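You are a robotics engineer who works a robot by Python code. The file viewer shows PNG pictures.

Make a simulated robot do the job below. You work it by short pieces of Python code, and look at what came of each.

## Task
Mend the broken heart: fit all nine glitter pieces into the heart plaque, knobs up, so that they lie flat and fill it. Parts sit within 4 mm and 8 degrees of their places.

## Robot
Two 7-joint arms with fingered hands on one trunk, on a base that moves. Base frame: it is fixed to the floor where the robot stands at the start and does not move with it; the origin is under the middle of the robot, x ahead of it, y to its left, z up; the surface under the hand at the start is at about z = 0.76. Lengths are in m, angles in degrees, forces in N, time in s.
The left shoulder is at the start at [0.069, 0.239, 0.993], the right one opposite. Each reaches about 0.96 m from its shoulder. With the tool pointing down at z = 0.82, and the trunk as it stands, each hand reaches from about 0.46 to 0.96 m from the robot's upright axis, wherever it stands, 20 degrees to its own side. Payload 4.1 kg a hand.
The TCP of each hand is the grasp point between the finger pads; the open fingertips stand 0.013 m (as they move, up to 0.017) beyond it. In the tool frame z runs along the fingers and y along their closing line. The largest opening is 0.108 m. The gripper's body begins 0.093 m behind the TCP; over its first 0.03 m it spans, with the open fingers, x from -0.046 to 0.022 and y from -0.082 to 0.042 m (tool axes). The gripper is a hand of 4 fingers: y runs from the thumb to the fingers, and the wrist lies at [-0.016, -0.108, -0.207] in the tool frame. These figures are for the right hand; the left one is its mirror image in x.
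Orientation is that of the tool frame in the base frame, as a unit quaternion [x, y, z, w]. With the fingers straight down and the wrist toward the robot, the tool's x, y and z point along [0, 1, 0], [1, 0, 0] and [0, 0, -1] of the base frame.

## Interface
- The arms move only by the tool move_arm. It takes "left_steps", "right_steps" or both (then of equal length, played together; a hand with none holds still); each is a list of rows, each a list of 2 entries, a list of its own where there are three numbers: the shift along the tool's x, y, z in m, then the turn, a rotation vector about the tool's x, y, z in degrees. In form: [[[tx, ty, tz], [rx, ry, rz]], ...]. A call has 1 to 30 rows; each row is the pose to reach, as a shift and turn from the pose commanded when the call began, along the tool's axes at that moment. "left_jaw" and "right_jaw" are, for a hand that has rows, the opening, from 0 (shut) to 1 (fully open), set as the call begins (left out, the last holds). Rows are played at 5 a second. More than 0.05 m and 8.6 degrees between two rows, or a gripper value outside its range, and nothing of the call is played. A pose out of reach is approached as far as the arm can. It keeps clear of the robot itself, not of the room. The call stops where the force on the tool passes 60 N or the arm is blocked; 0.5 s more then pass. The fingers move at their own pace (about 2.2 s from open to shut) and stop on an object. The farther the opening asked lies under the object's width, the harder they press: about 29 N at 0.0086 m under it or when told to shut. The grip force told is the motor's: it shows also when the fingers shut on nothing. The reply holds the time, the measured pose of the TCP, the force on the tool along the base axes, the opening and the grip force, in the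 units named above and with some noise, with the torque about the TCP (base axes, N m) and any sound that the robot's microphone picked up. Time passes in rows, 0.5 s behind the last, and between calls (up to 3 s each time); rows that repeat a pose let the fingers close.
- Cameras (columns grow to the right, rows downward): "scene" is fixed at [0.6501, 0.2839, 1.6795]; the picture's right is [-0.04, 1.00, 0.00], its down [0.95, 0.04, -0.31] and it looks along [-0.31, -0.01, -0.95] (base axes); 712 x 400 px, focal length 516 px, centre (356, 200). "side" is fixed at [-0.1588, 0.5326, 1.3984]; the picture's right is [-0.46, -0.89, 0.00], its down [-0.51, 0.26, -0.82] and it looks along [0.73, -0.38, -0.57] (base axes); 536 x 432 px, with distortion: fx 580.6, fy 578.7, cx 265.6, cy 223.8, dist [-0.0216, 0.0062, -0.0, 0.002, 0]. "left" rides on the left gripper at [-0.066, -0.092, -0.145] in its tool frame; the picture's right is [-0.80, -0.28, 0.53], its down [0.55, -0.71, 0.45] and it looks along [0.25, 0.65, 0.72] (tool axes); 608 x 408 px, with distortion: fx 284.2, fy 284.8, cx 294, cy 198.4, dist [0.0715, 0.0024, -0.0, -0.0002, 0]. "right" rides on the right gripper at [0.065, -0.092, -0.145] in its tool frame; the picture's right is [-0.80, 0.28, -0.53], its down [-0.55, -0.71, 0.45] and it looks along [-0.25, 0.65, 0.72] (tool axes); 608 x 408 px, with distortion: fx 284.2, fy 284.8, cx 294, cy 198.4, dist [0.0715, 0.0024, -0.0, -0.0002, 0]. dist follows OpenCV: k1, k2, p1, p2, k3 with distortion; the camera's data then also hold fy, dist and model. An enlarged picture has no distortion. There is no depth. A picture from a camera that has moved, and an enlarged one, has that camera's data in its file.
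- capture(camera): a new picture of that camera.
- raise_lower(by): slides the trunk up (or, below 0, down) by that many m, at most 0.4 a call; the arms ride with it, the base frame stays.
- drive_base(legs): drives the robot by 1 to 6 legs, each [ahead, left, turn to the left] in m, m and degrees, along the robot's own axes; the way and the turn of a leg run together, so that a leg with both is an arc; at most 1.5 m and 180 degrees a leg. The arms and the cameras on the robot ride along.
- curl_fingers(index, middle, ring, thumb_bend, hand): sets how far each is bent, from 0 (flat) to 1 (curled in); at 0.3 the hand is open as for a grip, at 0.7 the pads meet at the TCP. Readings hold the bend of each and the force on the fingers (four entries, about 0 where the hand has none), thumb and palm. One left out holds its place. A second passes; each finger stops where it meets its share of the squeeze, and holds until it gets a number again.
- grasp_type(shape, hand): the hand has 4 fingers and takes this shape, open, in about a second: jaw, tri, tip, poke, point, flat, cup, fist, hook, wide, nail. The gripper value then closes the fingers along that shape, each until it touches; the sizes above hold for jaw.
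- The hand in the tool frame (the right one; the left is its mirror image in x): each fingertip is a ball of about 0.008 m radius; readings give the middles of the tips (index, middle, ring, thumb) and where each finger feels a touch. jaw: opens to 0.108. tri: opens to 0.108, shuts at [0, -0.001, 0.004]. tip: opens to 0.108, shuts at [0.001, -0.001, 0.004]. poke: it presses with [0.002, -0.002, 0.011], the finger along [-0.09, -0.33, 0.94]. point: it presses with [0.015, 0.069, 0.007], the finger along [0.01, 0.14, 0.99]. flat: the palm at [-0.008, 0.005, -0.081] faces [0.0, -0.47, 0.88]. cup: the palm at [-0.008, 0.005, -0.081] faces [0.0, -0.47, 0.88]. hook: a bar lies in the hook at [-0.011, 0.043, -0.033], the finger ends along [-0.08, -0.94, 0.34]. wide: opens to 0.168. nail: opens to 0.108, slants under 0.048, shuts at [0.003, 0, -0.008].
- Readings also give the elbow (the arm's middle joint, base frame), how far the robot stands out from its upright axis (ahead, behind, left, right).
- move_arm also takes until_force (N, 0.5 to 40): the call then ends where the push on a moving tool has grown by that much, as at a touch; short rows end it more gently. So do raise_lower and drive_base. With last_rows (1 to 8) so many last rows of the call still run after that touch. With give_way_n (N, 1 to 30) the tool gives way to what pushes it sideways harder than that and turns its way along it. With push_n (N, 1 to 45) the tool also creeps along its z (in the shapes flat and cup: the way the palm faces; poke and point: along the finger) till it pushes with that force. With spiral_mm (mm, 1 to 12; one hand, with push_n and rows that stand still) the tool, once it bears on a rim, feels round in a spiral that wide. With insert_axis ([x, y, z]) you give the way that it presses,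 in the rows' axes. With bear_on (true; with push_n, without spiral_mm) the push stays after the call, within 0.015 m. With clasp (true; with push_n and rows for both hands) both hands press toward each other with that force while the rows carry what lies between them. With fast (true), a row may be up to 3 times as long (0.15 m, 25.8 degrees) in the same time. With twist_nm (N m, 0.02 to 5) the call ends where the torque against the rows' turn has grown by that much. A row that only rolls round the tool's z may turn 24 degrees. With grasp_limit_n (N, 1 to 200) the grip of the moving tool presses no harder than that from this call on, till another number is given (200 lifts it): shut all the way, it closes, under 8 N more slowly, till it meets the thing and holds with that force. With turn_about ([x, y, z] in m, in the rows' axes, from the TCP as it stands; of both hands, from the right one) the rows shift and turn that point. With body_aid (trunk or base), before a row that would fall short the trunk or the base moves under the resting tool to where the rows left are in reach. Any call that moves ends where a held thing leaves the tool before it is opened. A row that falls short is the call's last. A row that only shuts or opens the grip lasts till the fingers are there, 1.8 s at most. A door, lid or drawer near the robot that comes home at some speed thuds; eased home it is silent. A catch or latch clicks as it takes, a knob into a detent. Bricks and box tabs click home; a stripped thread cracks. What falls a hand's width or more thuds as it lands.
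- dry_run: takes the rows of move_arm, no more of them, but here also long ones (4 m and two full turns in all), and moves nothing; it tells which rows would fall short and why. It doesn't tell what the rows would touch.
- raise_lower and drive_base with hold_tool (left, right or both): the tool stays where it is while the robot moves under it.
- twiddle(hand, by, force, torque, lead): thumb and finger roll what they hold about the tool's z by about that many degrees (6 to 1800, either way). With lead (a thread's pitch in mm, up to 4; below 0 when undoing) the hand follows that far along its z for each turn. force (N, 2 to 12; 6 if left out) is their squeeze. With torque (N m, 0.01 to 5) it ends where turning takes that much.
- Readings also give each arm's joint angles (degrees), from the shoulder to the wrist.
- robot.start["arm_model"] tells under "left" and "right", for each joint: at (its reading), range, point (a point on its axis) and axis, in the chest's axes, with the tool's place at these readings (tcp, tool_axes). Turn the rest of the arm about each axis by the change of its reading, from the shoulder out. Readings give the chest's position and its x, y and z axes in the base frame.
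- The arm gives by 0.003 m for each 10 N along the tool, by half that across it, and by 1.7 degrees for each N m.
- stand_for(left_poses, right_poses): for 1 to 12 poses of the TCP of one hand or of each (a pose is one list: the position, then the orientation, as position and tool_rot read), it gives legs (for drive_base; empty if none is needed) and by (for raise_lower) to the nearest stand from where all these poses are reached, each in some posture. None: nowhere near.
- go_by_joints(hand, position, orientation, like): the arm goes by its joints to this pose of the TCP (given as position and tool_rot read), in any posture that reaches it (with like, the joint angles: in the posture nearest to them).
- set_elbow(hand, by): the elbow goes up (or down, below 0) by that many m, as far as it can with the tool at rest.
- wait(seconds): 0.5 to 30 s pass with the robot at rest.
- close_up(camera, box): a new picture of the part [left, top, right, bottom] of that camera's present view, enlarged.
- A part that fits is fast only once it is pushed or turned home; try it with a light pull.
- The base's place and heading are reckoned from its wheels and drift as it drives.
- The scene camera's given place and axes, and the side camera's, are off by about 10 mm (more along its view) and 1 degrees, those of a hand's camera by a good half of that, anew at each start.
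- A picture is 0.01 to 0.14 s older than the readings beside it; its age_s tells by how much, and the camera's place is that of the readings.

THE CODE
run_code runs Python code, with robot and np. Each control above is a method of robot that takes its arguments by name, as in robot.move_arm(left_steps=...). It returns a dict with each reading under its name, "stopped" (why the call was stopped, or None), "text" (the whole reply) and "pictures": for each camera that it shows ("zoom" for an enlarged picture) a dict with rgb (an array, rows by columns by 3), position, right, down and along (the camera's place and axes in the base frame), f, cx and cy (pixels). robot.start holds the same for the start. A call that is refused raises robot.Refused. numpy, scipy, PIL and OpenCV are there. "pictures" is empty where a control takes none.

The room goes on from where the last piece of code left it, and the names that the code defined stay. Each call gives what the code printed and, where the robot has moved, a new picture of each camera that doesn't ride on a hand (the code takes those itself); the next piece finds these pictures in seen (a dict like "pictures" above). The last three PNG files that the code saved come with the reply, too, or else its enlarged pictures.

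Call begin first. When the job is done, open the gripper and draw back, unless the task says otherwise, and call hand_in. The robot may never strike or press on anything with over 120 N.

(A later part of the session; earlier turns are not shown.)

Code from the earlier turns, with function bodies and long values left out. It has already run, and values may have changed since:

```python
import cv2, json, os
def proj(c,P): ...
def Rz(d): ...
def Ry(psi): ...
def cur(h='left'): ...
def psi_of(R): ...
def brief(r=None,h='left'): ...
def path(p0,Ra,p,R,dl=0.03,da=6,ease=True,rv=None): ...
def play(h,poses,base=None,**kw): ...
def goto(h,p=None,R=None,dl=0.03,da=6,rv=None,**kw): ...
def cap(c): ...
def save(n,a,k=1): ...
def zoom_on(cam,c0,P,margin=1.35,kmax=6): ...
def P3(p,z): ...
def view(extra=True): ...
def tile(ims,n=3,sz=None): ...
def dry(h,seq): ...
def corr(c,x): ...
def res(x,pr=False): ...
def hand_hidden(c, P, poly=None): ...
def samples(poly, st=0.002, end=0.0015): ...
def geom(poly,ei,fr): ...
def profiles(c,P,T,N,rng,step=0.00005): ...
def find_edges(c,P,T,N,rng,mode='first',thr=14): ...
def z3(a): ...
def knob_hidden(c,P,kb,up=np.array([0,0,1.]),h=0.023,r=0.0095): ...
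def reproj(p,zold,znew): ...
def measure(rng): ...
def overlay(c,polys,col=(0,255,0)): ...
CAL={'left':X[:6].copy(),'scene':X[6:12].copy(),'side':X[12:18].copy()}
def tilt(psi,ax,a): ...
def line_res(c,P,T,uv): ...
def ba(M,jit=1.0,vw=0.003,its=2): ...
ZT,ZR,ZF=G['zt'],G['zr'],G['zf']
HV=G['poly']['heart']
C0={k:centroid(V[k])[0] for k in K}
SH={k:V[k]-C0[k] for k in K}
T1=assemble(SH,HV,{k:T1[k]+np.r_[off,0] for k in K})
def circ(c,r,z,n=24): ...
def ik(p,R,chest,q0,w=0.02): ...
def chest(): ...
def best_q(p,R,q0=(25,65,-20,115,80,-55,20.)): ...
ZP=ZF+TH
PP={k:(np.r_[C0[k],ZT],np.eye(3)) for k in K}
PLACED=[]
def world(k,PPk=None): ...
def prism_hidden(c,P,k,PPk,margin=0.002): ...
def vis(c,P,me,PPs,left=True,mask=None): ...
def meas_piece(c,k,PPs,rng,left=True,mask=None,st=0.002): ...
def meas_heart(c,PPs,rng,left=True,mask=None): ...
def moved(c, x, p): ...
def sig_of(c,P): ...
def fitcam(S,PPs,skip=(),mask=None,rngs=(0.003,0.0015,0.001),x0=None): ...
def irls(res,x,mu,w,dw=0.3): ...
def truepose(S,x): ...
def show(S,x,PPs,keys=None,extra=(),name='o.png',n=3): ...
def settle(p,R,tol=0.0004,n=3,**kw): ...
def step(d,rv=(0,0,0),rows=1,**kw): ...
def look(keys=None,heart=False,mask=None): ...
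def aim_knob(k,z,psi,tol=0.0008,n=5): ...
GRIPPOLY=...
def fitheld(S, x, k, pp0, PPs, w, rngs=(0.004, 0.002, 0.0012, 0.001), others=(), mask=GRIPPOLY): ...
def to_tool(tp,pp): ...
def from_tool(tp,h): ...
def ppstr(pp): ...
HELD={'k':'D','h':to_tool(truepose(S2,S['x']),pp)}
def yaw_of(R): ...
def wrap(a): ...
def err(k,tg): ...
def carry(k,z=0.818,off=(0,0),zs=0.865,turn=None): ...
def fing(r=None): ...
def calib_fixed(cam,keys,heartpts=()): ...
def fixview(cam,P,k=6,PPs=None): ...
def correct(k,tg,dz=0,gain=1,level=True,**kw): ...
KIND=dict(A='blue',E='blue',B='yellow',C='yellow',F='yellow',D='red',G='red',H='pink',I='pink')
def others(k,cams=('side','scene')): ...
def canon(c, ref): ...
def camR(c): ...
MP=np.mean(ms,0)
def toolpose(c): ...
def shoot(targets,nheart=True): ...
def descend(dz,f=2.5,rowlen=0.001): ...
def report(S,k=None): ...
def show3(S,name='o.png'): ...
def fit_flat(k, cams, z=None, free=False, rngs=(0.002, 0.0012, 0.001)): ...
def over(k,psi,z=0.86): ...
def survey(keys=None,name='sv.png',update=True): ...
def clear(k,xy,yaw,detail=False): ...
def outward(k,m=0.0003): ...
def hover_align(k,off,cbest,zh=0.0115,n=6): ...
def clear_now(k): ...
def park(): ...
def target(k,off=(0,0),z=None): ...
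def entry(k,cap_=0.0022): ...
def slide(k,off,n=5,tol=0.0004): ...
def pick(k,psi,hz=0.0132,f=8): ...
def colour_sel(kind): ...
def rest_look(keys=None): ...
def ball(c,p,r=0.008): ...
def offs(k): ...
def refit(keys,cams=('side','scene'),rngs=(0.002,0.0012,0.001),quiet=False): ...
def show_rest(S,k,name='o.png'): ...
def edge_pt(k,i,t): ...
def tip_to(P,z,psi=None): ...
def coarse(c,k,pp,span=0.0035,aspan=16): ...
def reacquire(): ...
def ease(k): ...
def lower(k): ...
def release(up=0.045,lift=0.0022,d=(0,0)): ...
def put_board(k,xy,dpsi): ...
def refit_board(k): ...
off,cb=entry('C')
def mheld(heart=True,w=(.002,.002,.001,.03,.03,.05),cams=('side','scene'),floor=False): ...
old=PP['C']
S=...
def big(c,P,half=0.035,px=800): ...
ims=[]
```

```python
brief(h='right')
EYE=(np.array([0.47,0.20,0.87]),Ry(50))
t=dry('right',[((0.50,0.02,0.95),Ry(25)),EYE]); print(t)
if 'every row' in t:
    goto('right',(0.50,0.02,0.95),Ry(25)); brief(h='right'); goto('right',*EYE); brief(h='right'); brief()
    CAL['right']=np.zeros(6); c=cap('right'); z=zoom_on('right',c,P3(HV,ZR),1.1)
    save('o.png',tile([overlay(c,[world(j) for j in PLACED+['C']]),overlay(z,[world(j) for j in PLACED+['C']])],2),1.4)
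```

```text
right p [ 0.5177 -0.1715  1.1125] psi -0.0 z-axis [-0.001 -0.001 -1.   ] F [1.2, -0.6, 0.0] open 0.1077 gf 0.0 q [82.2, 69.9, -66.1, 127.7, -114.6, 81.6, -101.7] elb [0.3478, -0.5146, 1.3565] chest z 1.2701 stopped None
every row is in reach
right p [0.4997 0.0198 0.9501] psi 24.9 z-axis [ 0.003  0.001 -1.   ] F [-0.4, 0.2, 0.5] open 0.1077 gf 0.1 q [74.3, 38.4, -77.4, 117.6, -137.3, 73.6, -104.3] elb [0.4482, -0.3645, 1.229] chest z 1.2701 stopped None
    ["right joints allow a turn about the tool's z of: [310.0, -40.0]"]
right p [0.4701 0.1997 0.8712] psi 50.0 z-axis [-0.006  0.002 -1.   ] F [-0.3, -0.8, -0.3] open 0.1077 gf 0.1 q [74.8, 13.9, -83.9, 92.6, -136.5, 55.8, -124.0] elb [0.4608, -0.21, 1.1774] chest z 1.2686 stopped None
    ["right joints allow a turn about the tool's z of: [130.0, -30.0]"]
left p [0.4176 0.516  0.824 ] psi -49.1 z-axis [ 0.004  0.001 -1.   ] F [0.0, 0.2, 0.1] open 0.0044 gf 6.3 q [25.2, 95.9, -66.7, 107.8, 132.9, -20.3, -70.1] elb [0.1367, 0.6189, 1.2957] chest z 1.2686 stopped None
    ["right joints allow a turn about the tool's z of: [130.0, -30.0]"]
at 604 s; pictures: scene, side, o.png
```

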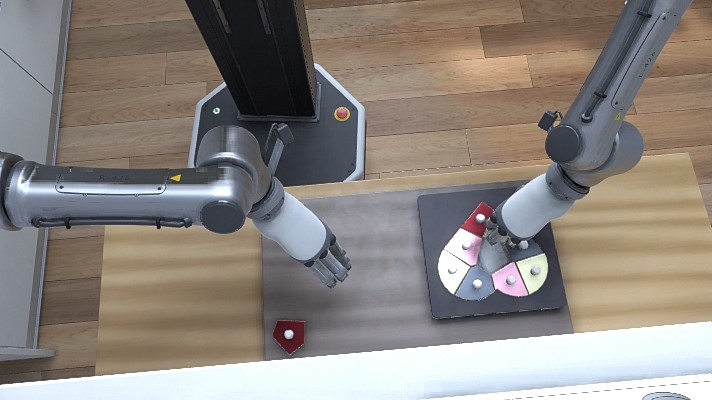

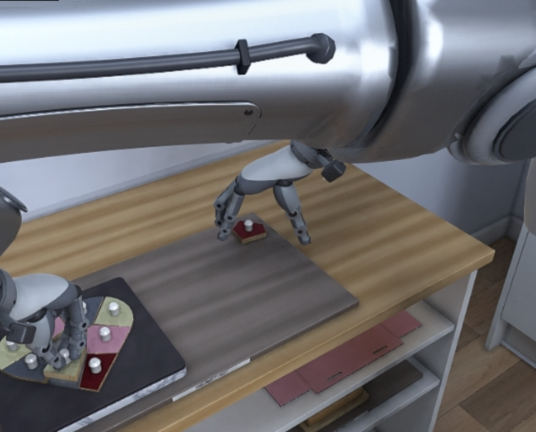

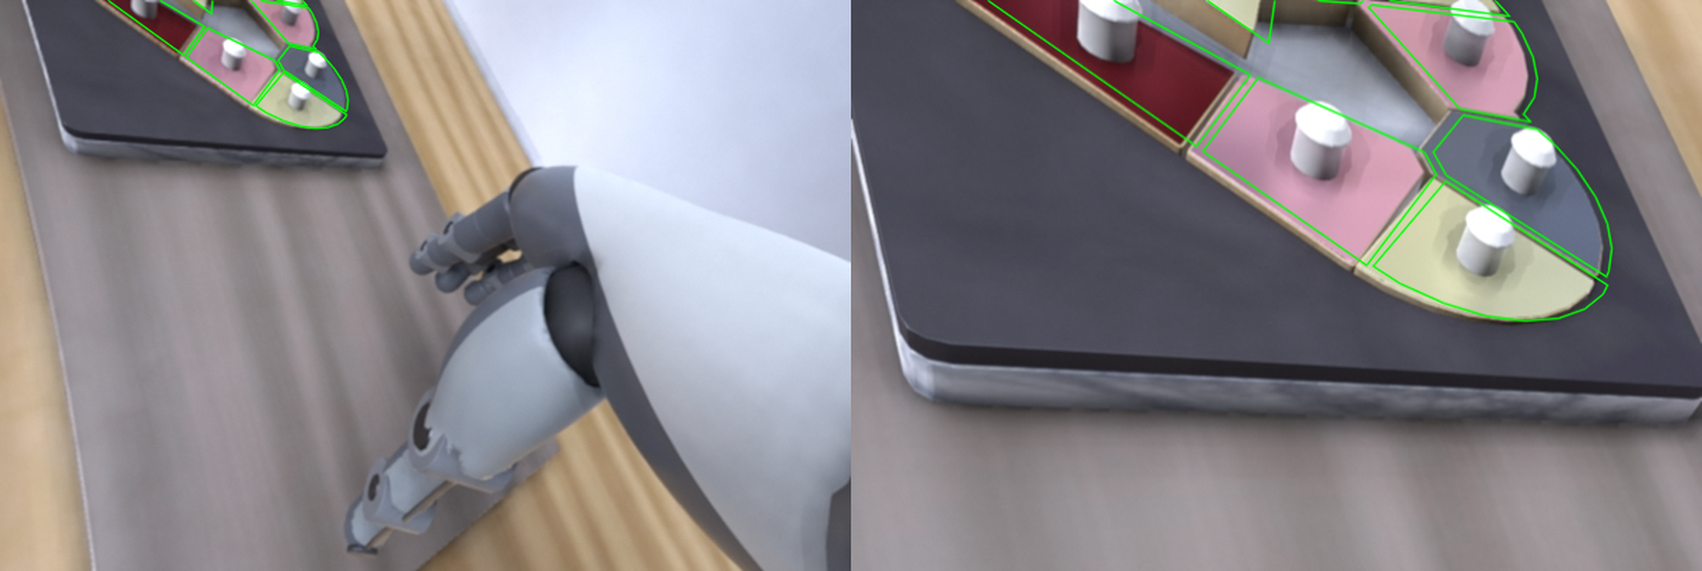

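```python
EYE=(np.array([0.48,0.29,0.87]),Ry(78))
t=dry('right',[EYE]); print(t)
goto('right',*EYE,right_jaw=0.3); brief(h='right')
RX={'x':None}
def eye(k=None,init=False):
    c=cap('right'); x=np.zeros(6) if RX['x'] is None else RX['x']; cc=corr(c,x); zs={}
    for j in PLACED+([k] if k else []):
        z=zoom_on('right',cc,world(j),1.5)
        if z is not None: zs[j]=z
    if RX['x'] is None:
        # coarse: picture shift by colour edges of the seated pieces
        best=(-1,); 
        for a in np.radians(np.arange(-1.5,1.51,0.1)):
            for b in np.radians(np.arange(-1.5,1.51,0.1)):
                y=np.r_[0,0,0,a,b,0]; s=0
                for j in 'DHF':
                    if j not in zs: continue
                    z=zs[j]; cz=corr(z,y); ei,fr=samples(SH[j],0.003); p,t_,n=geom(SH[j],ei,fr); H_,W_=z['rgb'].shape[:2]
                    def at(q): uv=proj(cz,z3(q)@PP[j][1].T+PP[j][0]); return z['rgb'][np.clip(uv[:,1].astype(int),0,H_-1),np.clip(uv[:,0].astype(int),0,W_-1)].astype(float)
                    ci,co=at(p-n*0.0008),at(p+n*0.0008); ref=np.median(at(p*0.6),0)
                    s+=(np.exp(-((ci-ref)**2).sum(1)/2/22**2)-np.exp(-((co-ref)**2).sum(1)/2/22**2)).sum()
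                if s>best[0]: best=(s,y)
        x=best[1]; print('eye coarse',best[0],np.degrees(x[3:]))
    mu=x.copy()
    for rng in ((0.0025,0.0015,0.001,0.001) if RX['x'] is None else (0.002,0.0012,0.001)):
        Ms=[]
        for j,raw in zs.items():
            if j==k: continue
            cz=corr(raw,x); P,T,uv=meas_piece(cz,j,PP,rng,False); P=P@PP[j][1].T+PP[j][0]; T=T@PP[j][1].T
            if len(P)>3:
                g=colour_sel(KIND[j])(cz,P,PP[j]); P,T,uv=P[g],T[g],uv[g]
            if len(P)>3: Ms.append((raw,P,T,uv,sig_of(cz,P)))
        x,cov,r=irls(lambda y:np.concatenate([line_res(corr(raw,y),P,T,uv)/s for raw,P,T,uv,s in Ms]),x,mu,np.array([.004]*3+[.01]*3))
    RX['x']=x; RX['med']=(len(r),float(np.median(np.abs(r)).round(2))); RX['z']={j:corr(z,x) for j,z in zs.items()}; RX['full']=corr(c,x)
    return RX['z'].get(k)
z=eye('C'); print(RX['x']*1000,RX['med'])
save('o.png',tile([overlay(c,[world(j) for j in PLACED+['C']]) for c in (RX['full'],z,RX['z']['H'],RX['z']['I'])],2,(608,408)),1.4)
```

```text
right hand would fall short: row 2 (row 2: joint 7 at its end (1 is at the shoulder); short by 0.004 m and 1.0 degrees; another posture of the arm reaches the last pose; with body_aid the robot looks for a place from which the rows are in reach)
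right p [0.4789 0.286  0.8666] psi 76.9 z-axis [ 0.004 -0.004 -1.   ] F [-0.6, -0.6, -0.5] open 0.0346 gf 0.1 q [85.9, 2.9, -98.2, 67.2, -94.3, 28.2, -171.5] elb [0.4545, -0.1219, 1.2226] chest z 1.2692 stopped None
    ['right hand out of reach, approached as far as the arm can: row 7 (row 7: joint 7 at its end (1 is at the shoulder); short by 0.005 m and 1.0 degrees)', "right joints allow a turn about the tool's z of: [0.0, 0.0]"]
eye coarse 105.17174070131962 [1.33226763e-15 6.00000000e-01 0.00000000e+00]
[ 5.11317963 -1.76656997 -1.98259068 -7.59741623 -5.20638194  0.71306941] (396, 0.82)
at 606 s; pictures: scene, side, o.png
```

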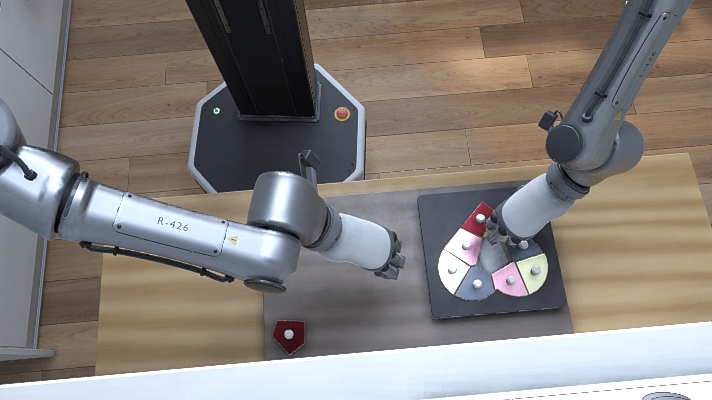

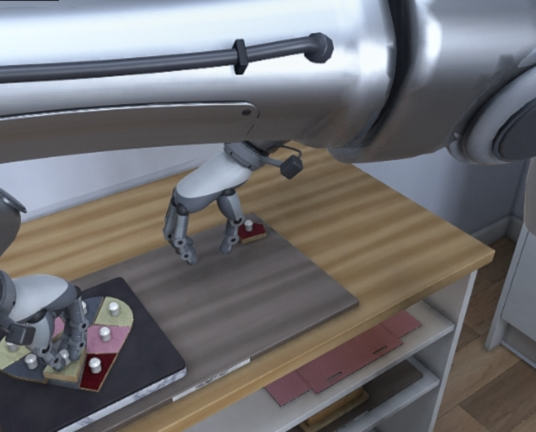

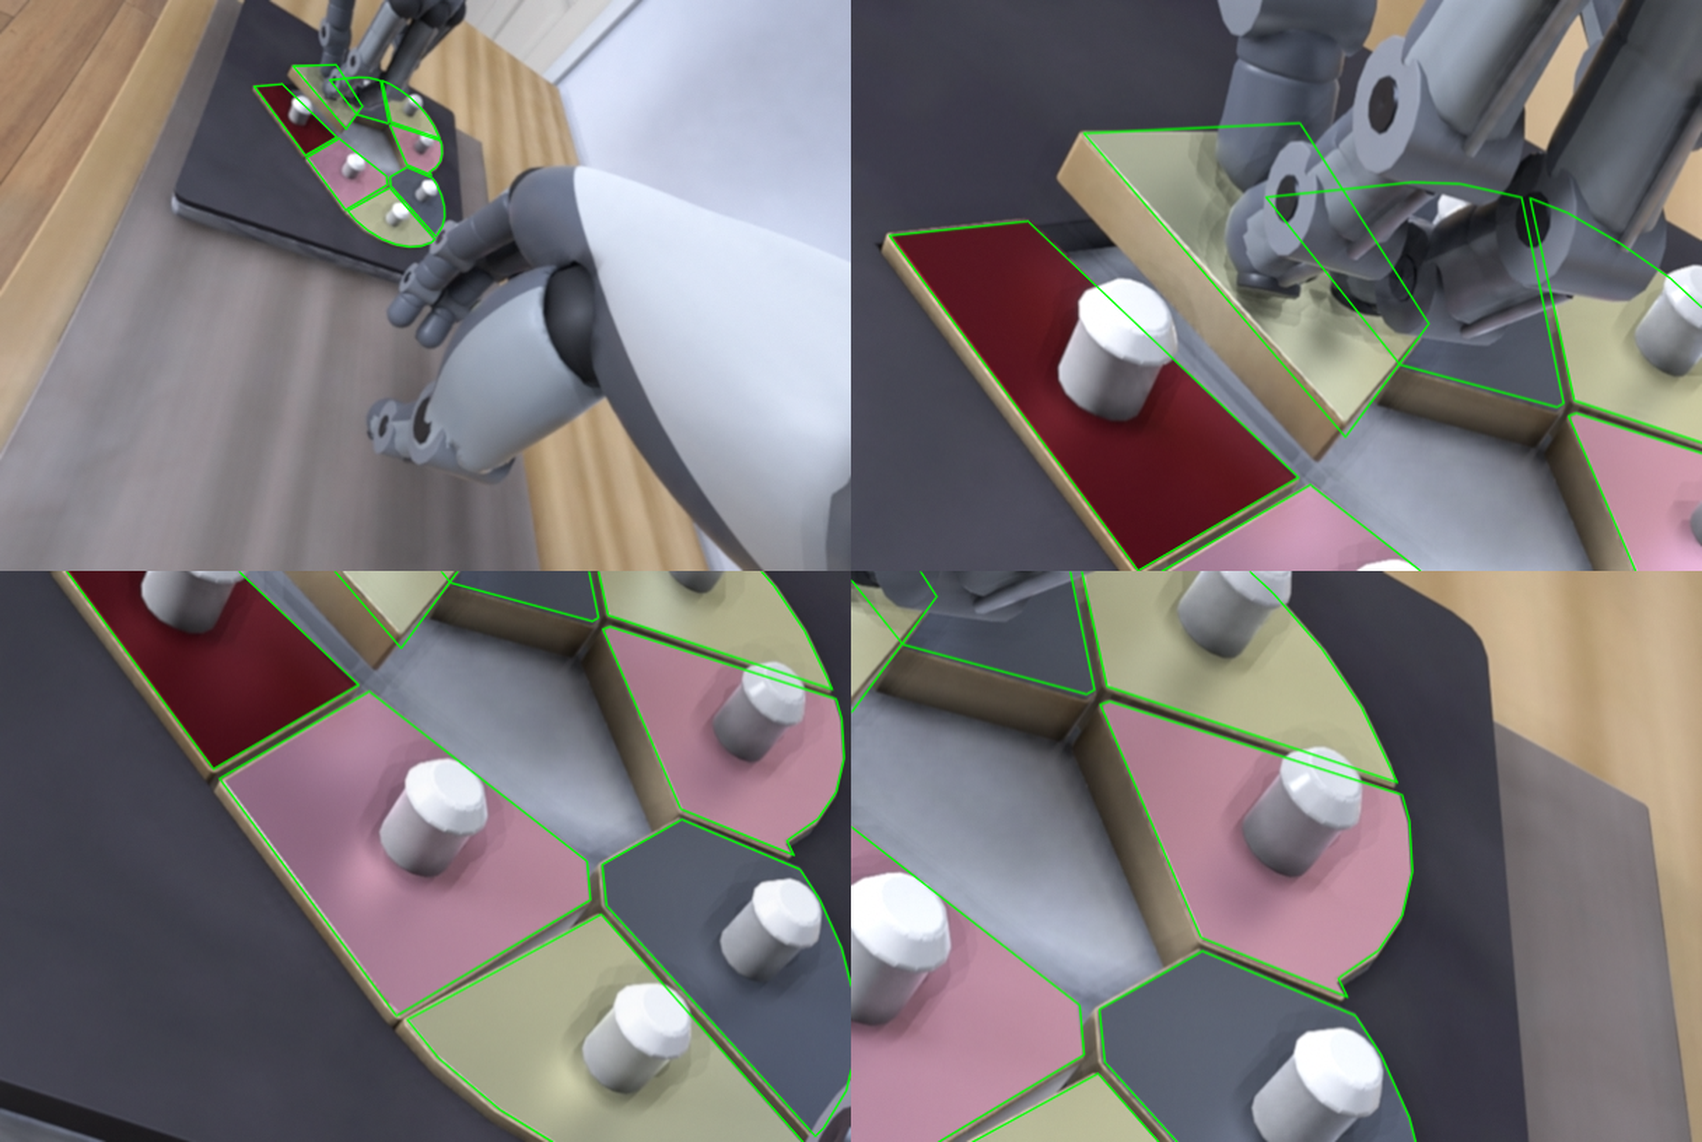

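```python
goto('right',(0.478,0.275,0.872),Ry(72)); brief(h='right')
RX['on']=True
def others(k,cams=('side','scene')):
    o=[]
    for cam in cams:
        z=fixview(cam,PP[k][0])[0]; z['sel']=colour_sel(KIND[k]); o.append(z)
    if RX.get('on'):
        z=eye(k); z['sel']=colour_sel(KIND[k]); o.append(z)
    return o
def show3(S,name='o.png'):
    k=HELD['k']; cs=[moved(S['z'][k],S['x'],S['pose'][0])]+S['O']+[moved(S['full'],S['x'],S['pose'][0])]
    save(name,tile([overlay(c,[world(j) for j in [k]+PLACED]+[P3(HV,ZR)]) for c in cs[:4]],2,(608,420)),1.3)
HELD['anchor']=None; RX['x']=None
for i in range(4): S=mheld(); report(S); print(HELD['h'][0]*1000,RX['med'])
HELD['S']=S; show3(S); print(clear_now('C'))
```

```text
right p [0.4792 0.2745 0.8728] psi 71.9 z-axis [ 0.001  0.004 -1.   ] F [0.5, 0.0, 0.5] open 0.0332 gf 0.0 q [89.0, 4.3, -99.9, 71.9, -102.3, 27.7, -155.9] elb [0.4577, -0.1294, 1.2448] chest z 1.2687 stopped None
    ["right joints allow a turn about the tool's z of: [0.0, 0.0]"]
eye coarse 100.89803123316568 [0.2 0.8 0. ]
  C off mm [ 1.25 -2.04 15.85] yaw -2.06 tilt [ 5.5 -1.8] | n [41, 62, 18, 68] med 0.65 sd [0.07 0.08 0.11] dy [ 0.1 -0.6  0.6 -2.3 -1.7 -1.7] | cam [ 0.4 -0.8 -0.5] 152 (0.45, array([0.1 , 0.1 , 0.17])) F [0.15, 0.11, -0.06] gf 6.5
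[-0.47992543  0.54679077 10.49018877] (398, 0.8)
  C off mm [ 1.34 -2.07 15.8 ] yaw -2.30 tilt [ 5.2 -1.5] | n [41, 62, 18, 68] med 0.63 sd [0.07 0.08 0.11] dy [ 0.  -0.1 -0.  -0.4 -0.3 -0.2] | cam [ 0.4 -0.8 -0.5] 149 (0.45, array([0.1 , 0.1 , 0.17])) F [0.43, -0.02, 0.15] gf 5.8
[-0.52712226  0.65253668 10.52746261] (395, 0.79)
  C off mm [ 1.27 -1.88 15.87] yaw -2.23 tilt [ 5.2 -1.6] | n [41, 62, 18, 68] med 0.64 sd [0.07 0.08 0.11] dy [-0.1  0.2  0.   0.2 -0.   0. ] | cam [ 0.4 -0.8 -0.5] 149 (0.48, array([0.1 , 0.1 , 0.17])) F [0.21, -0.2, -0.5] gf 5.9
[-0.46982219  0.49765461 10.48640204] (397, 0.8)
  C off mm [ 1.34 -2.07 15.98] yaw -2.36 tilt [ 5.1 -1.6] | n [40, 63, 18, 68] med 0.55 sd [0.07 0.08 0.11] dy [ 0.  -0.2  0.2 -0.  -0.1 -0.1] | cam [ 0.4 -0.8 -0.6] 150 (0.49, array([0.1 , 0.1 , 0.17])) F [0.08, 0.24, 0.08] gf 6.1
[-0.54523854  0.64722771 10.34029184] (397, 0.82)
{'rim': 1.14, 'D': -0.28, 'H': -0.27, 'A': 2.33}
at 609 s; pictures: scene, side, o.png
```

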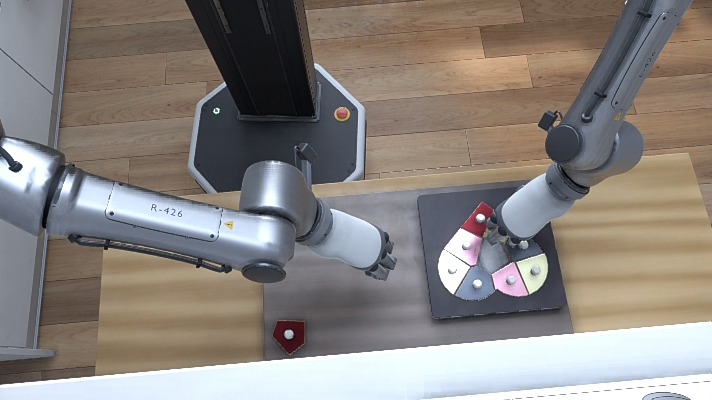

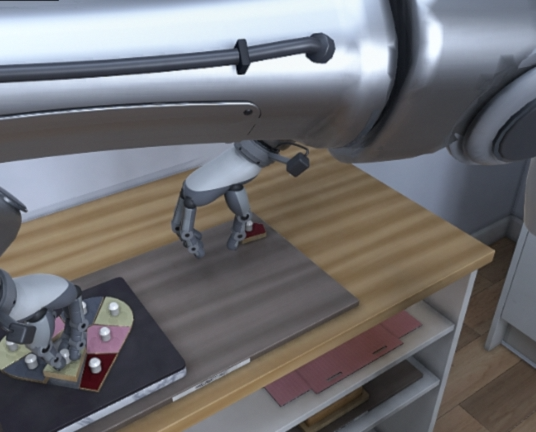

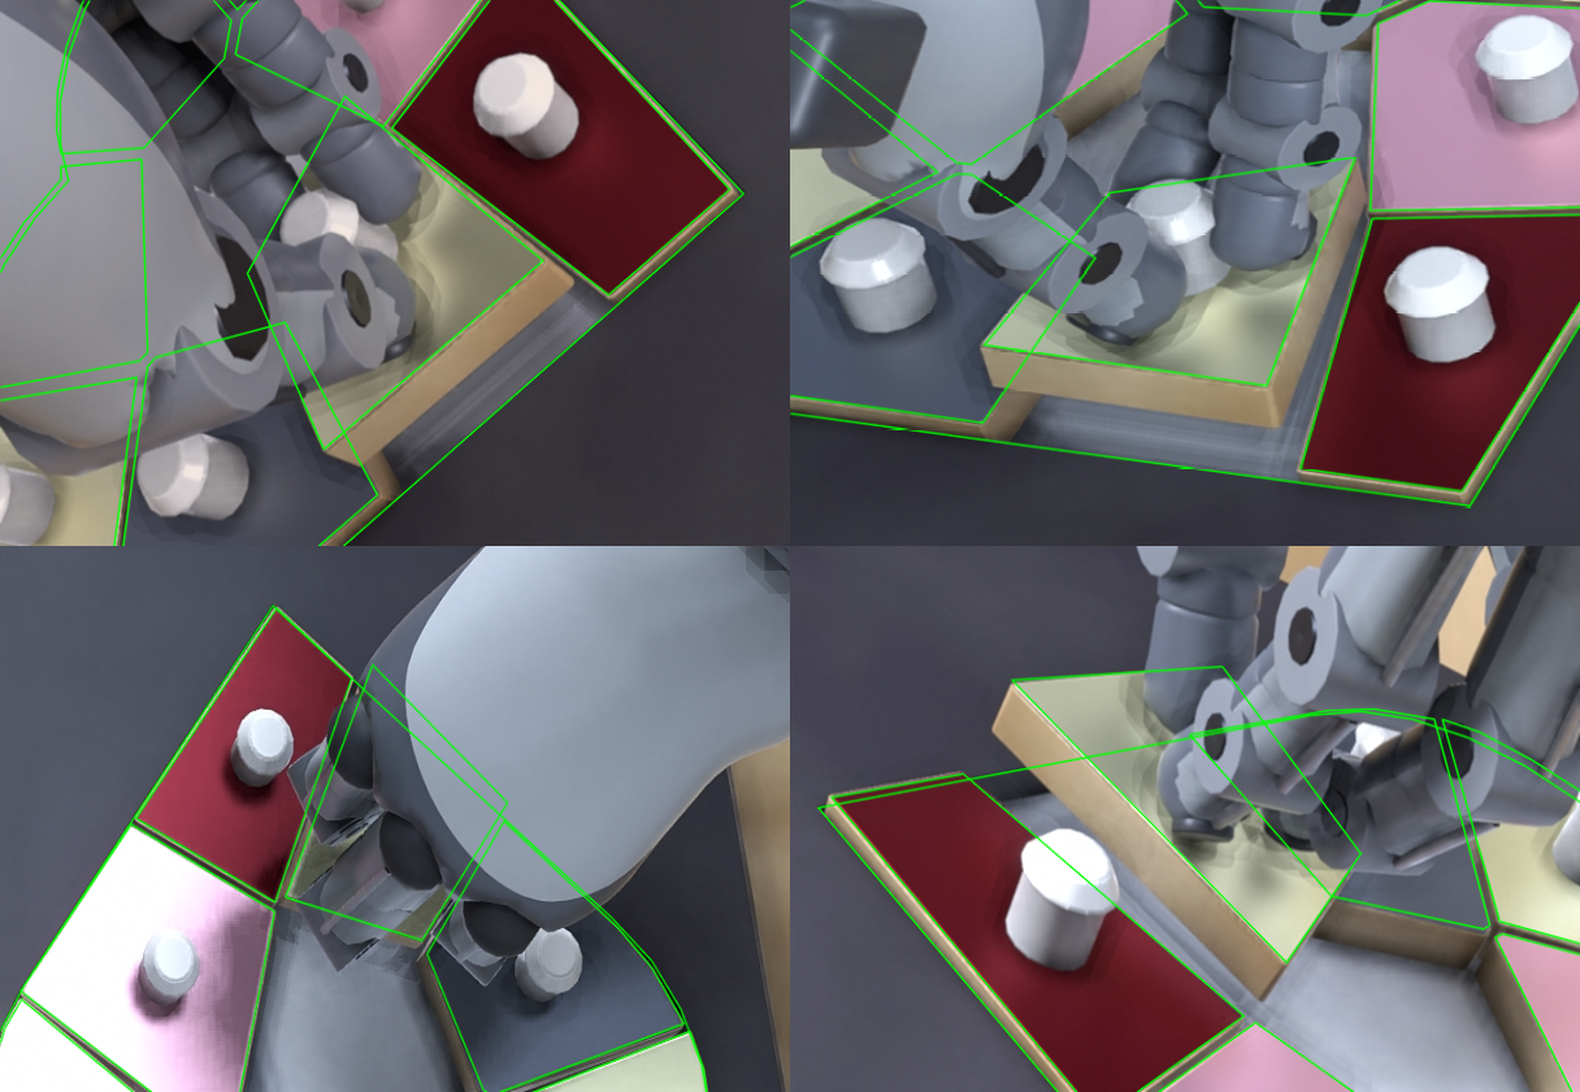

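```python
ok=hover_align('C',off,cb); brief()
if ok and lower('C'):
    ease('C'); print(slide('C',np.array([-0.0003,0.0002,0.4])))
show3(HELD['S']); fing()
```

```text
C off mm [ 1.   -0.63 10.59] yaw -0.46 tilt [-0.3  0.4] | n [40, 58, 32, 68] med 0.57 sd [0.07 0.07 0.11] dy [ 0.2 -0.1 -0.2 -0.  -0.5 -0.2] | cam [ 0.2 -1.  -0.9] 157 (0.54, array([0.11, 0.09, 0.16])) F [0.09, -0.05, -0.18] gf 6.3
     clear {'rim': 1.66, 'D': 1.3, 'H': 1.14, 'A': 1.48}
left p [0.4148 0.5178 0.8179] psi -47.4 z-axis [ 0.09  -0.031 -0.995] F [0.3, -0.7, 0.8] open 0.0033 gf 6.3 q [15.2, 95.2, -56.8, 105.6, 146.0, -18.4, -84.7] elb [0.1186, 0.6184, 1.2839] chest z 1.2687 stopped None
  descend: stopped in row 13 (left  F [-0.4, 0.6, 1.5]
  C off mm [-0.22 -1.1   0.14] yaw -1.19 tilt [ 0.3 -0.4] | n [41, 60, 32, 52] med 0.68 sd [0.07 0.07 0.11] dy [-0.2  0.1  0.   0.7  0.4 -0.8] | cam [ 0.4 -1.5 -0.2] 136 (0.41, array([0.13, 0.09, 0.16])) F [0.24, 0.24, 0.61] gf 6.2
     clear {'rim': 0.53, 'D': 0.65, 'H': 0.63, 'A': 2.6}
  C off mm [-0.36 -1.12  0.27] yaw -1.60 tilt [ 0.2 -0.2] | n [42, 58, 30, 53] med 0.68 sd [0.07 0.07 0.11] dy [-0.2 -0.1 -0.  -0.2 -0.1 -0.4] | cam [ 0.5 -1.5 -0.2] 137 (0.42, array([0.13, 0.09, 0.16])) F [0.2, 0.1, 1.48] gf 3.5
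  C off mm [0.51 0.73 0.33] yaw -0.00 tilt [0.1 0. ] | n [42, 59, 30, 53] med 0.74 sd [0.07 0.07 0.11] dy [ 0.1  0.1 -0.2 -0.4  0.1 -0.4] | cam [ 1.6 -0.6  0.2] 139 (0.47, array([0.13, 0.09, 0.16])) F [-0.01, 0.31, 1.19] gf 2.9
     clear {'rim': 0.56, 'D': 2.14, 'H': 2.58, 'A': 0.52} None
  C off mm [-0.28  0.39  0.5 ] yaw 0.47 tilt [-0.1  0.2] | n [42, 58, 31, 54] med 0.81 sd [0.07 0.07 0.11] dy [-0.  -0.2  0.1 -0.2 -0.2  0.5] | cam [-0.  -2.1  1.1] 139 (0.47, array([0.13, 0.09, 0.16])) F [0.81, 0.24, 1.29] gf 3.3
     clear {'rim': 0.2, 'D': 1.27, 'H': 2.32, 'A': 1.12} None
True
   tips [[-9.0, 8.3, 4.2], [9.5, 9.5, 5.2], [0.3, -12.1, 3.1]] ff [1.4, 2.8, 0.0, 0.0, 5.1, 0.1] touch [[-0.0048, 0.0048, 0.002], [0.0058, 0.0051, 0.004], None, [-0.0009, -0.01, 0.0063]] gf 3.3 open 0.0031
at 619 s; pictures: scene, side, o.png
```

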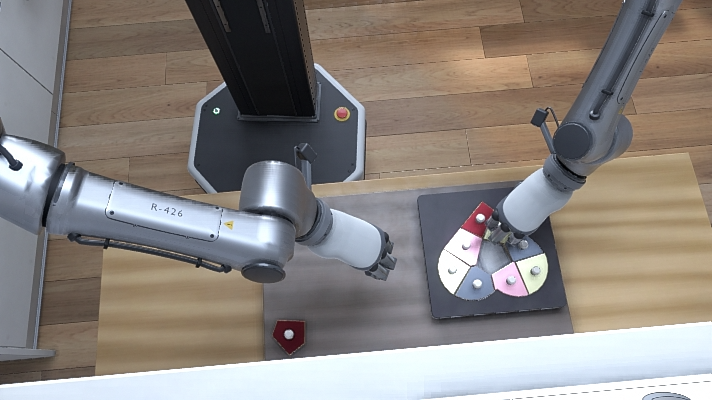

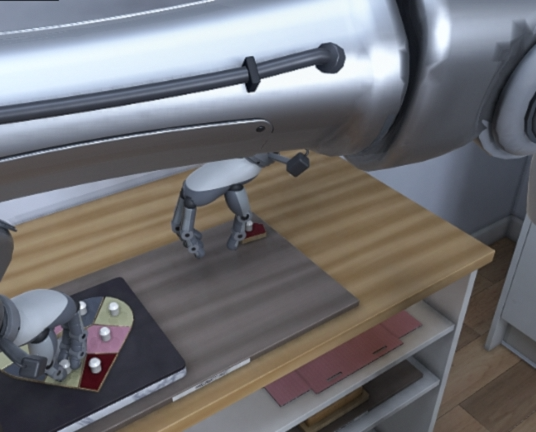

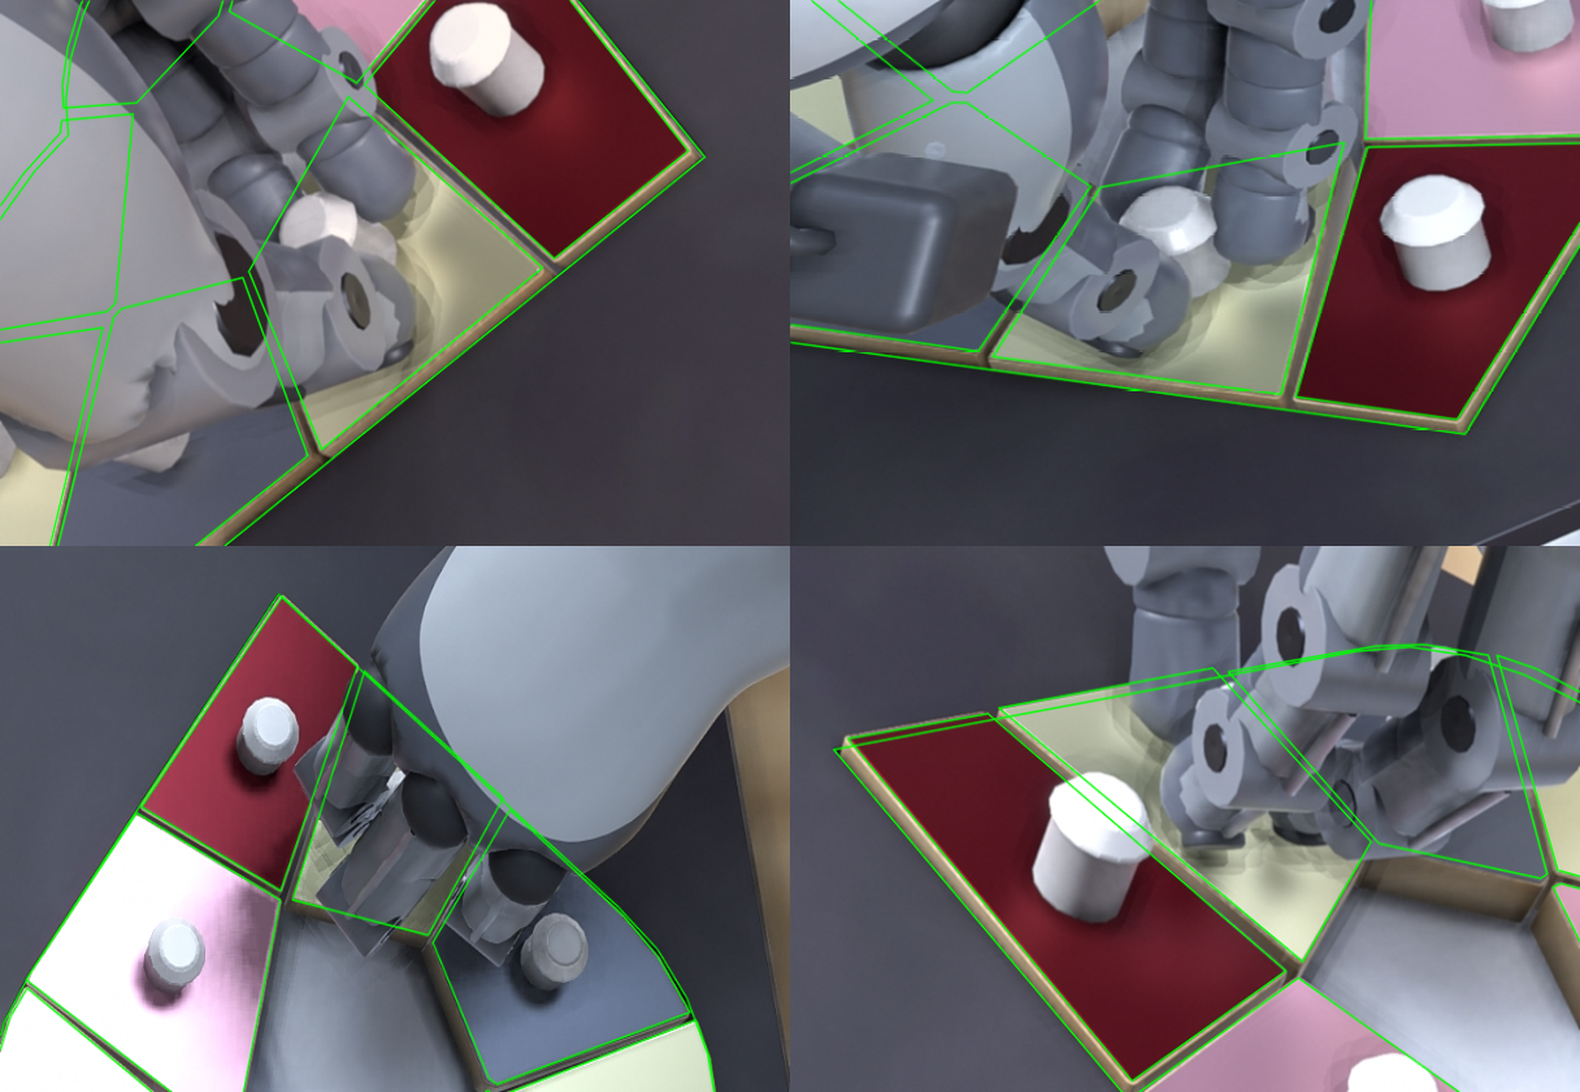

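```python
release(lift=0.0021); RX['on']=False
p,R=cur(); goto('left',np.r_[p[:2],0.87],Ry(-75)); brief()
goto('right',(0.49,0.15,0.92),Ry(45)); goto('right',(0.50,-0.14,1.0),Ry(0)); brief(h='right')
park(); brief(); survey()
off,cb=entry('G'); print(off,cb,clear('G',T1['G'][:2]+off[:2],np.degrees(T1['G'][2])+off[2],True))
```

```text
C off mm [0.19 0.32 1.53] yaw -0.24 tilt [-0.8  0.9] | n [44, 60, 31, 54] med 0.78 sd [0.07 0.07 0.11] dy [-0.2  0.2 -0.  -0.6 -0.6 -0.8] | cam [0.5 0.1 0.3] 138 (0.48, array([0.13, 0.09, 0.16])) F [-0.57, -0.03, -0.22] gf 2.5
     clear {'rim': 0.65, 'D': 1.69, 'H': 1.93, 'A': 1.13}
   tips [[-8.7, 17.2, 4.4], [9.0, 18.4, 4.5], [1.0, -19.0, 2.8]] ff [0.0, 0.0, 0.1, 0.0, 0.0, 0.1] touch None gf 0.0 open 0.0224
left p [0.4145 0.5195 0.8703] psi -74.6 z-axis [ 0.002 -0.002 -1.   ] F [-0.1, 0.1, -0.4] open 0.0329 gf 0.1 q [17.6, 94.1, -48.3, 102.4, 132.7, -46.5, -87.6] elb [0.132, 0.6195, 1.2945] chest z 1.2798 stopped None
    ["left joints allow a turn about the tool's z of: [140.0, -30.0]"]
right p [ 0.4991 -0.1402  1.0005] psi -0.3 z-axis [ 0.001  0.004 -1.   ] F [-0.1, 0.4, -1.2] open 0.0332 gf 0.0 q [88.3, 58.6, -92.6, 130.2, -132.0, 74.1, -78.6] elb [0.403, -0.4543, 1.3568] chest z 1.2795 stopped None
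    ["right joints allow a turn about the tool's z of: [290.0, -50.0]"]
left p [0.5611 0.219  0.8819] psi -59.9 z-axis [ 0.  0. -1.] F [-0.6, -0.7, 0.3] open 0.0329 gf 0.0 q [41.0, 65.4, -63.3, 117.7, 64.7, -40.9, 0.8] elb [0.274, 0.5523, 1.1731] chest z 1.2774 stopped None
    ["left joints allow a turn about the tool's z of: [190.0, -110.0]"]
  survey D off mm [-0.35 -0.15] yaw -0.83 moved [-0.01 -0.01] [112] 0.21 
  survey H off mm [-0.91 -0.47] yaw -1.18 moved [0.07 0.02] [122] 0.67 
  survey F off mm [-1.19 -1.26] yaw -3.33 moved [-0.01 -0.  ] [108] 0.62 
  survey E off mm [ 0.17 -1.02] yaw -2.43 moved [0.05 0.05] [84] 0.51 
  survey B off mm [0.22 0.21] yaw -0.90 moved [0. 0.] [108] 0.42 
  survey I off mm [ 0.43 -0.38] yaw -0.52 moved [-0.01 -0.  ] [105] 0.53 
  survey A off mm [ 0.34 -0.26] yaw -1.21 moved [ 0.01 -0.15] [109] 0.69 
  survey C off mm [ 0.49 -0.18] yaw -2.11 moved [ 0.3 -0.5] [106] 0.25 
[ 3.80889190e-04 -8.75664043e-04 -1.79594977e+00] 0.001275596065906326 {'rim': np.float64(28.13), 'D': np.float64(4.03), 'H': np.float64(1.28), 'F': np.float64(12.48), 'E': np.float64(1.28), 'B': np.float64(6.92), 'I': np.float64(1.28), 'A': np.float64(2.19), 'C': np.float64(1.28)}
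at 636 s; pictures: scene, side, sv.png
```

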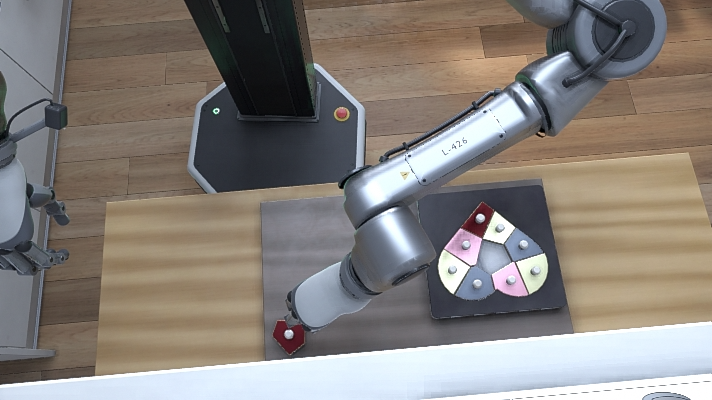

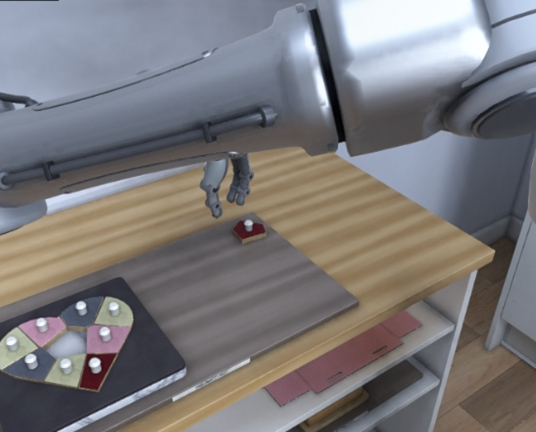

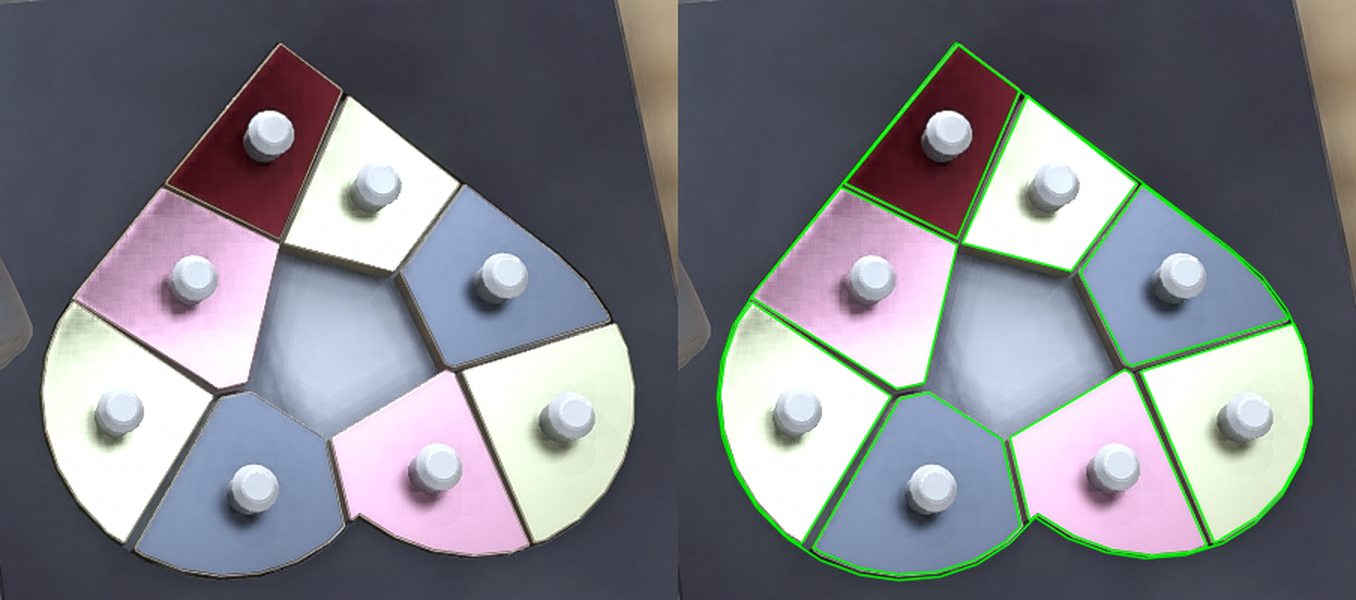

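```python
ok=over('G',-150) and pick('G',-150,f=6) is not None and carry('G',0.824,off)
if ok:
    t=dry('right',[((0.49,0.10,0.93),Ry(35)),((0.50,0.26,0.872),Ry(70))]); print(t)
    if 'every row' in t:
        goto('right',(0.49,0.10,0.93),Ry(35)); goto('right',(0.50,0.26,0.872),Ry(70)); brief(h='right'); RX['on']=True; RX['x']=None
    for i in range(3): S=mheld(); report(S)
    HELD['S']=S; show3(S); print(clear_now('G'),HELD['h'][0]*1000,RX['med'])
```

```text
to G every row is in reach
left p [0.6077 0.1578 0.858 ] psi -150.3 z-axis [ 0.001  0.002 -1.   ] F [-0.1, 0.0, -0.2] open 0.0329 gf 0.1 q [63.0, 35.7, -67.5, 72.0, 108.8, -90.7, -106.1] elb [0.4265, 0.3719, 1.1698] chest z 1.2784 stopped None
    ["left joints allow a turn about the tool's z of: [90.0, -240.0]"]
  aim err [-1.4  3.2 -1.3] [-0.2  -0.1  -0.19]
  aim err [-0.4  0.1 -1.7] [-0.21 -0.05 -0.2 ]
  at knob err [ 0.1 -0.3 -0.2]
   tips [[-8.4, 6.6, 3.7], [10.2, 8.2, 4.9], [-0.4, -14.1, 2.1]] ff [1.6, 3.5, 0.0, 0.1, 4.4, 0.0] touch [[-0.005, 0.0028, 0.0021], [0.0056, 0.004, 0.0027], None, [0.0004, -0.009, 0.0014]] gf 4.2 open 0.0045
   tips [[-8.4, 6.6, 3.7], [10.2, 8.2, 4.9], [-0.4, -14.1, 2.1]] ff [1.8, 3.4, 0.0, 0.0, 4.6, 0.1] touch [[-0.0053, 0.0042, 0.0025], [0.0058, 0.0045, 0.0032], None, [0.0003, -0.0089, 0.003]] gf 3.7 open 0.0055
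  coarse 79.3 [1.5 1.5] 7.0
  lifted  [-0.  -0.1 11.5] [59] 0.32 [-0.18  0.45 -0.2   0.78 -0.03 -0.91]
turn 68.0 to psi -81.8: every row is in reach
left p [0.4673 0.502  0.8623] psi -82.0 z-axis [-0.004 -0.006 -1.   ] F [-0.2, 0.1, 0.6] open 0.0049 gf 3.8 q [29.7, 85.4, -54.7, 93.6, 128.6, -55.5, -88.8] elb [0.1794, 0.609, 1.2593] chest z 1.2817 stopped None
    ["left joints allow a turn about the tool's z of: [130.0, -40.0]"]
left p [0.4638 0.5044 0.824 ] psi -82.2 z-axis [ 0.002  0.    -1.   ] F [-0.1, 0.1, 0.7] open 0.0049 gf 4.0 q [28.7, 81.9, -56.6, 90.2, 127.4, -53.5, -91.6] elb [0.1871, 0.6039, 1.2353] chest z 1.2841 stopped None
    ["left joints allow a turn about the tool's z of: [140.0, -40.0]"]
every row is in reach
right p [0.4991 0.2626 0.8703] psi 70.1 z-axis [ 0.004 -0.003 -1.   ] F [0.2, -0.3, 0.3] open 0.0332 gf 0.1 q [88.5, 4.8, -102.7, 69.7, -100.7, 25.1, -156.7] elb [0.4593, -0.1312, 1.2539] chest z 1.284 stopped None
    ["right joints allow a turn about the tool's z of: [0.0, 0.0]"]
eye coarse 93.96289015518784 [1.33226763e-15 8.00000000e-01 0.00000000e+00]
  G off mm [-0.6  -1.63 14.99] yaw -0.61 tilt [ 3.9 -3.8] | n [58, 66, 5, 70] med 0.28 sd [0.05 0.07 0.08] dy [-0.6 -0.1  0.3  3.5  3.4  1. ] | cam [-0.4 -1.  -0.2] 243 (0.74, array([0.08, 0.08, 0.16])) F [-0.19, 0.25, -0.22] gf 4.0
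  G off mm [-0.64 -1.65 15.  ] yaw -0.86 tilt [ 3.9 -3.7] | n [58, 66, 5, 71] med 0.24 sd [0.05 0.07 0.08] dy [-0.1  0.2  0.  -0.1  0.1 -0.2] | cam [-0.3 -1.  -0.3] 243 (0.7, array([0.08, 0.08, 0.15])) F [0.34, -0.21, -0.24] gf 4.1
  G off mm [-0.6  -1.56 15.17] yaw -0.67 tilt [ 3.9 -4.3] | n [58, 66, 5, 70] med 0.22 sd [0.05 0.07 0.08] dy [ 0.   0.1  0.1  0.6 -0.   0.2] | cam [-0.4 -1.  -0.2] 243 (0.73, array([0.08, 0.08, 0.15])) F [0.03, 0.13, -0.49] gf 4.2
{'rim': 29.34, 'D': 2.63, 'H': 0.94, 'F': 13.09, 'E': 2.35, 'B': 7.48, 'I': 3.1, 'A': 1.45, 'C': -0.55} [-0.60232956 -0.3333446  11.03450559] (353, 0.83)
at 666 s; pictures: scene, side, pk.png, o.png
```

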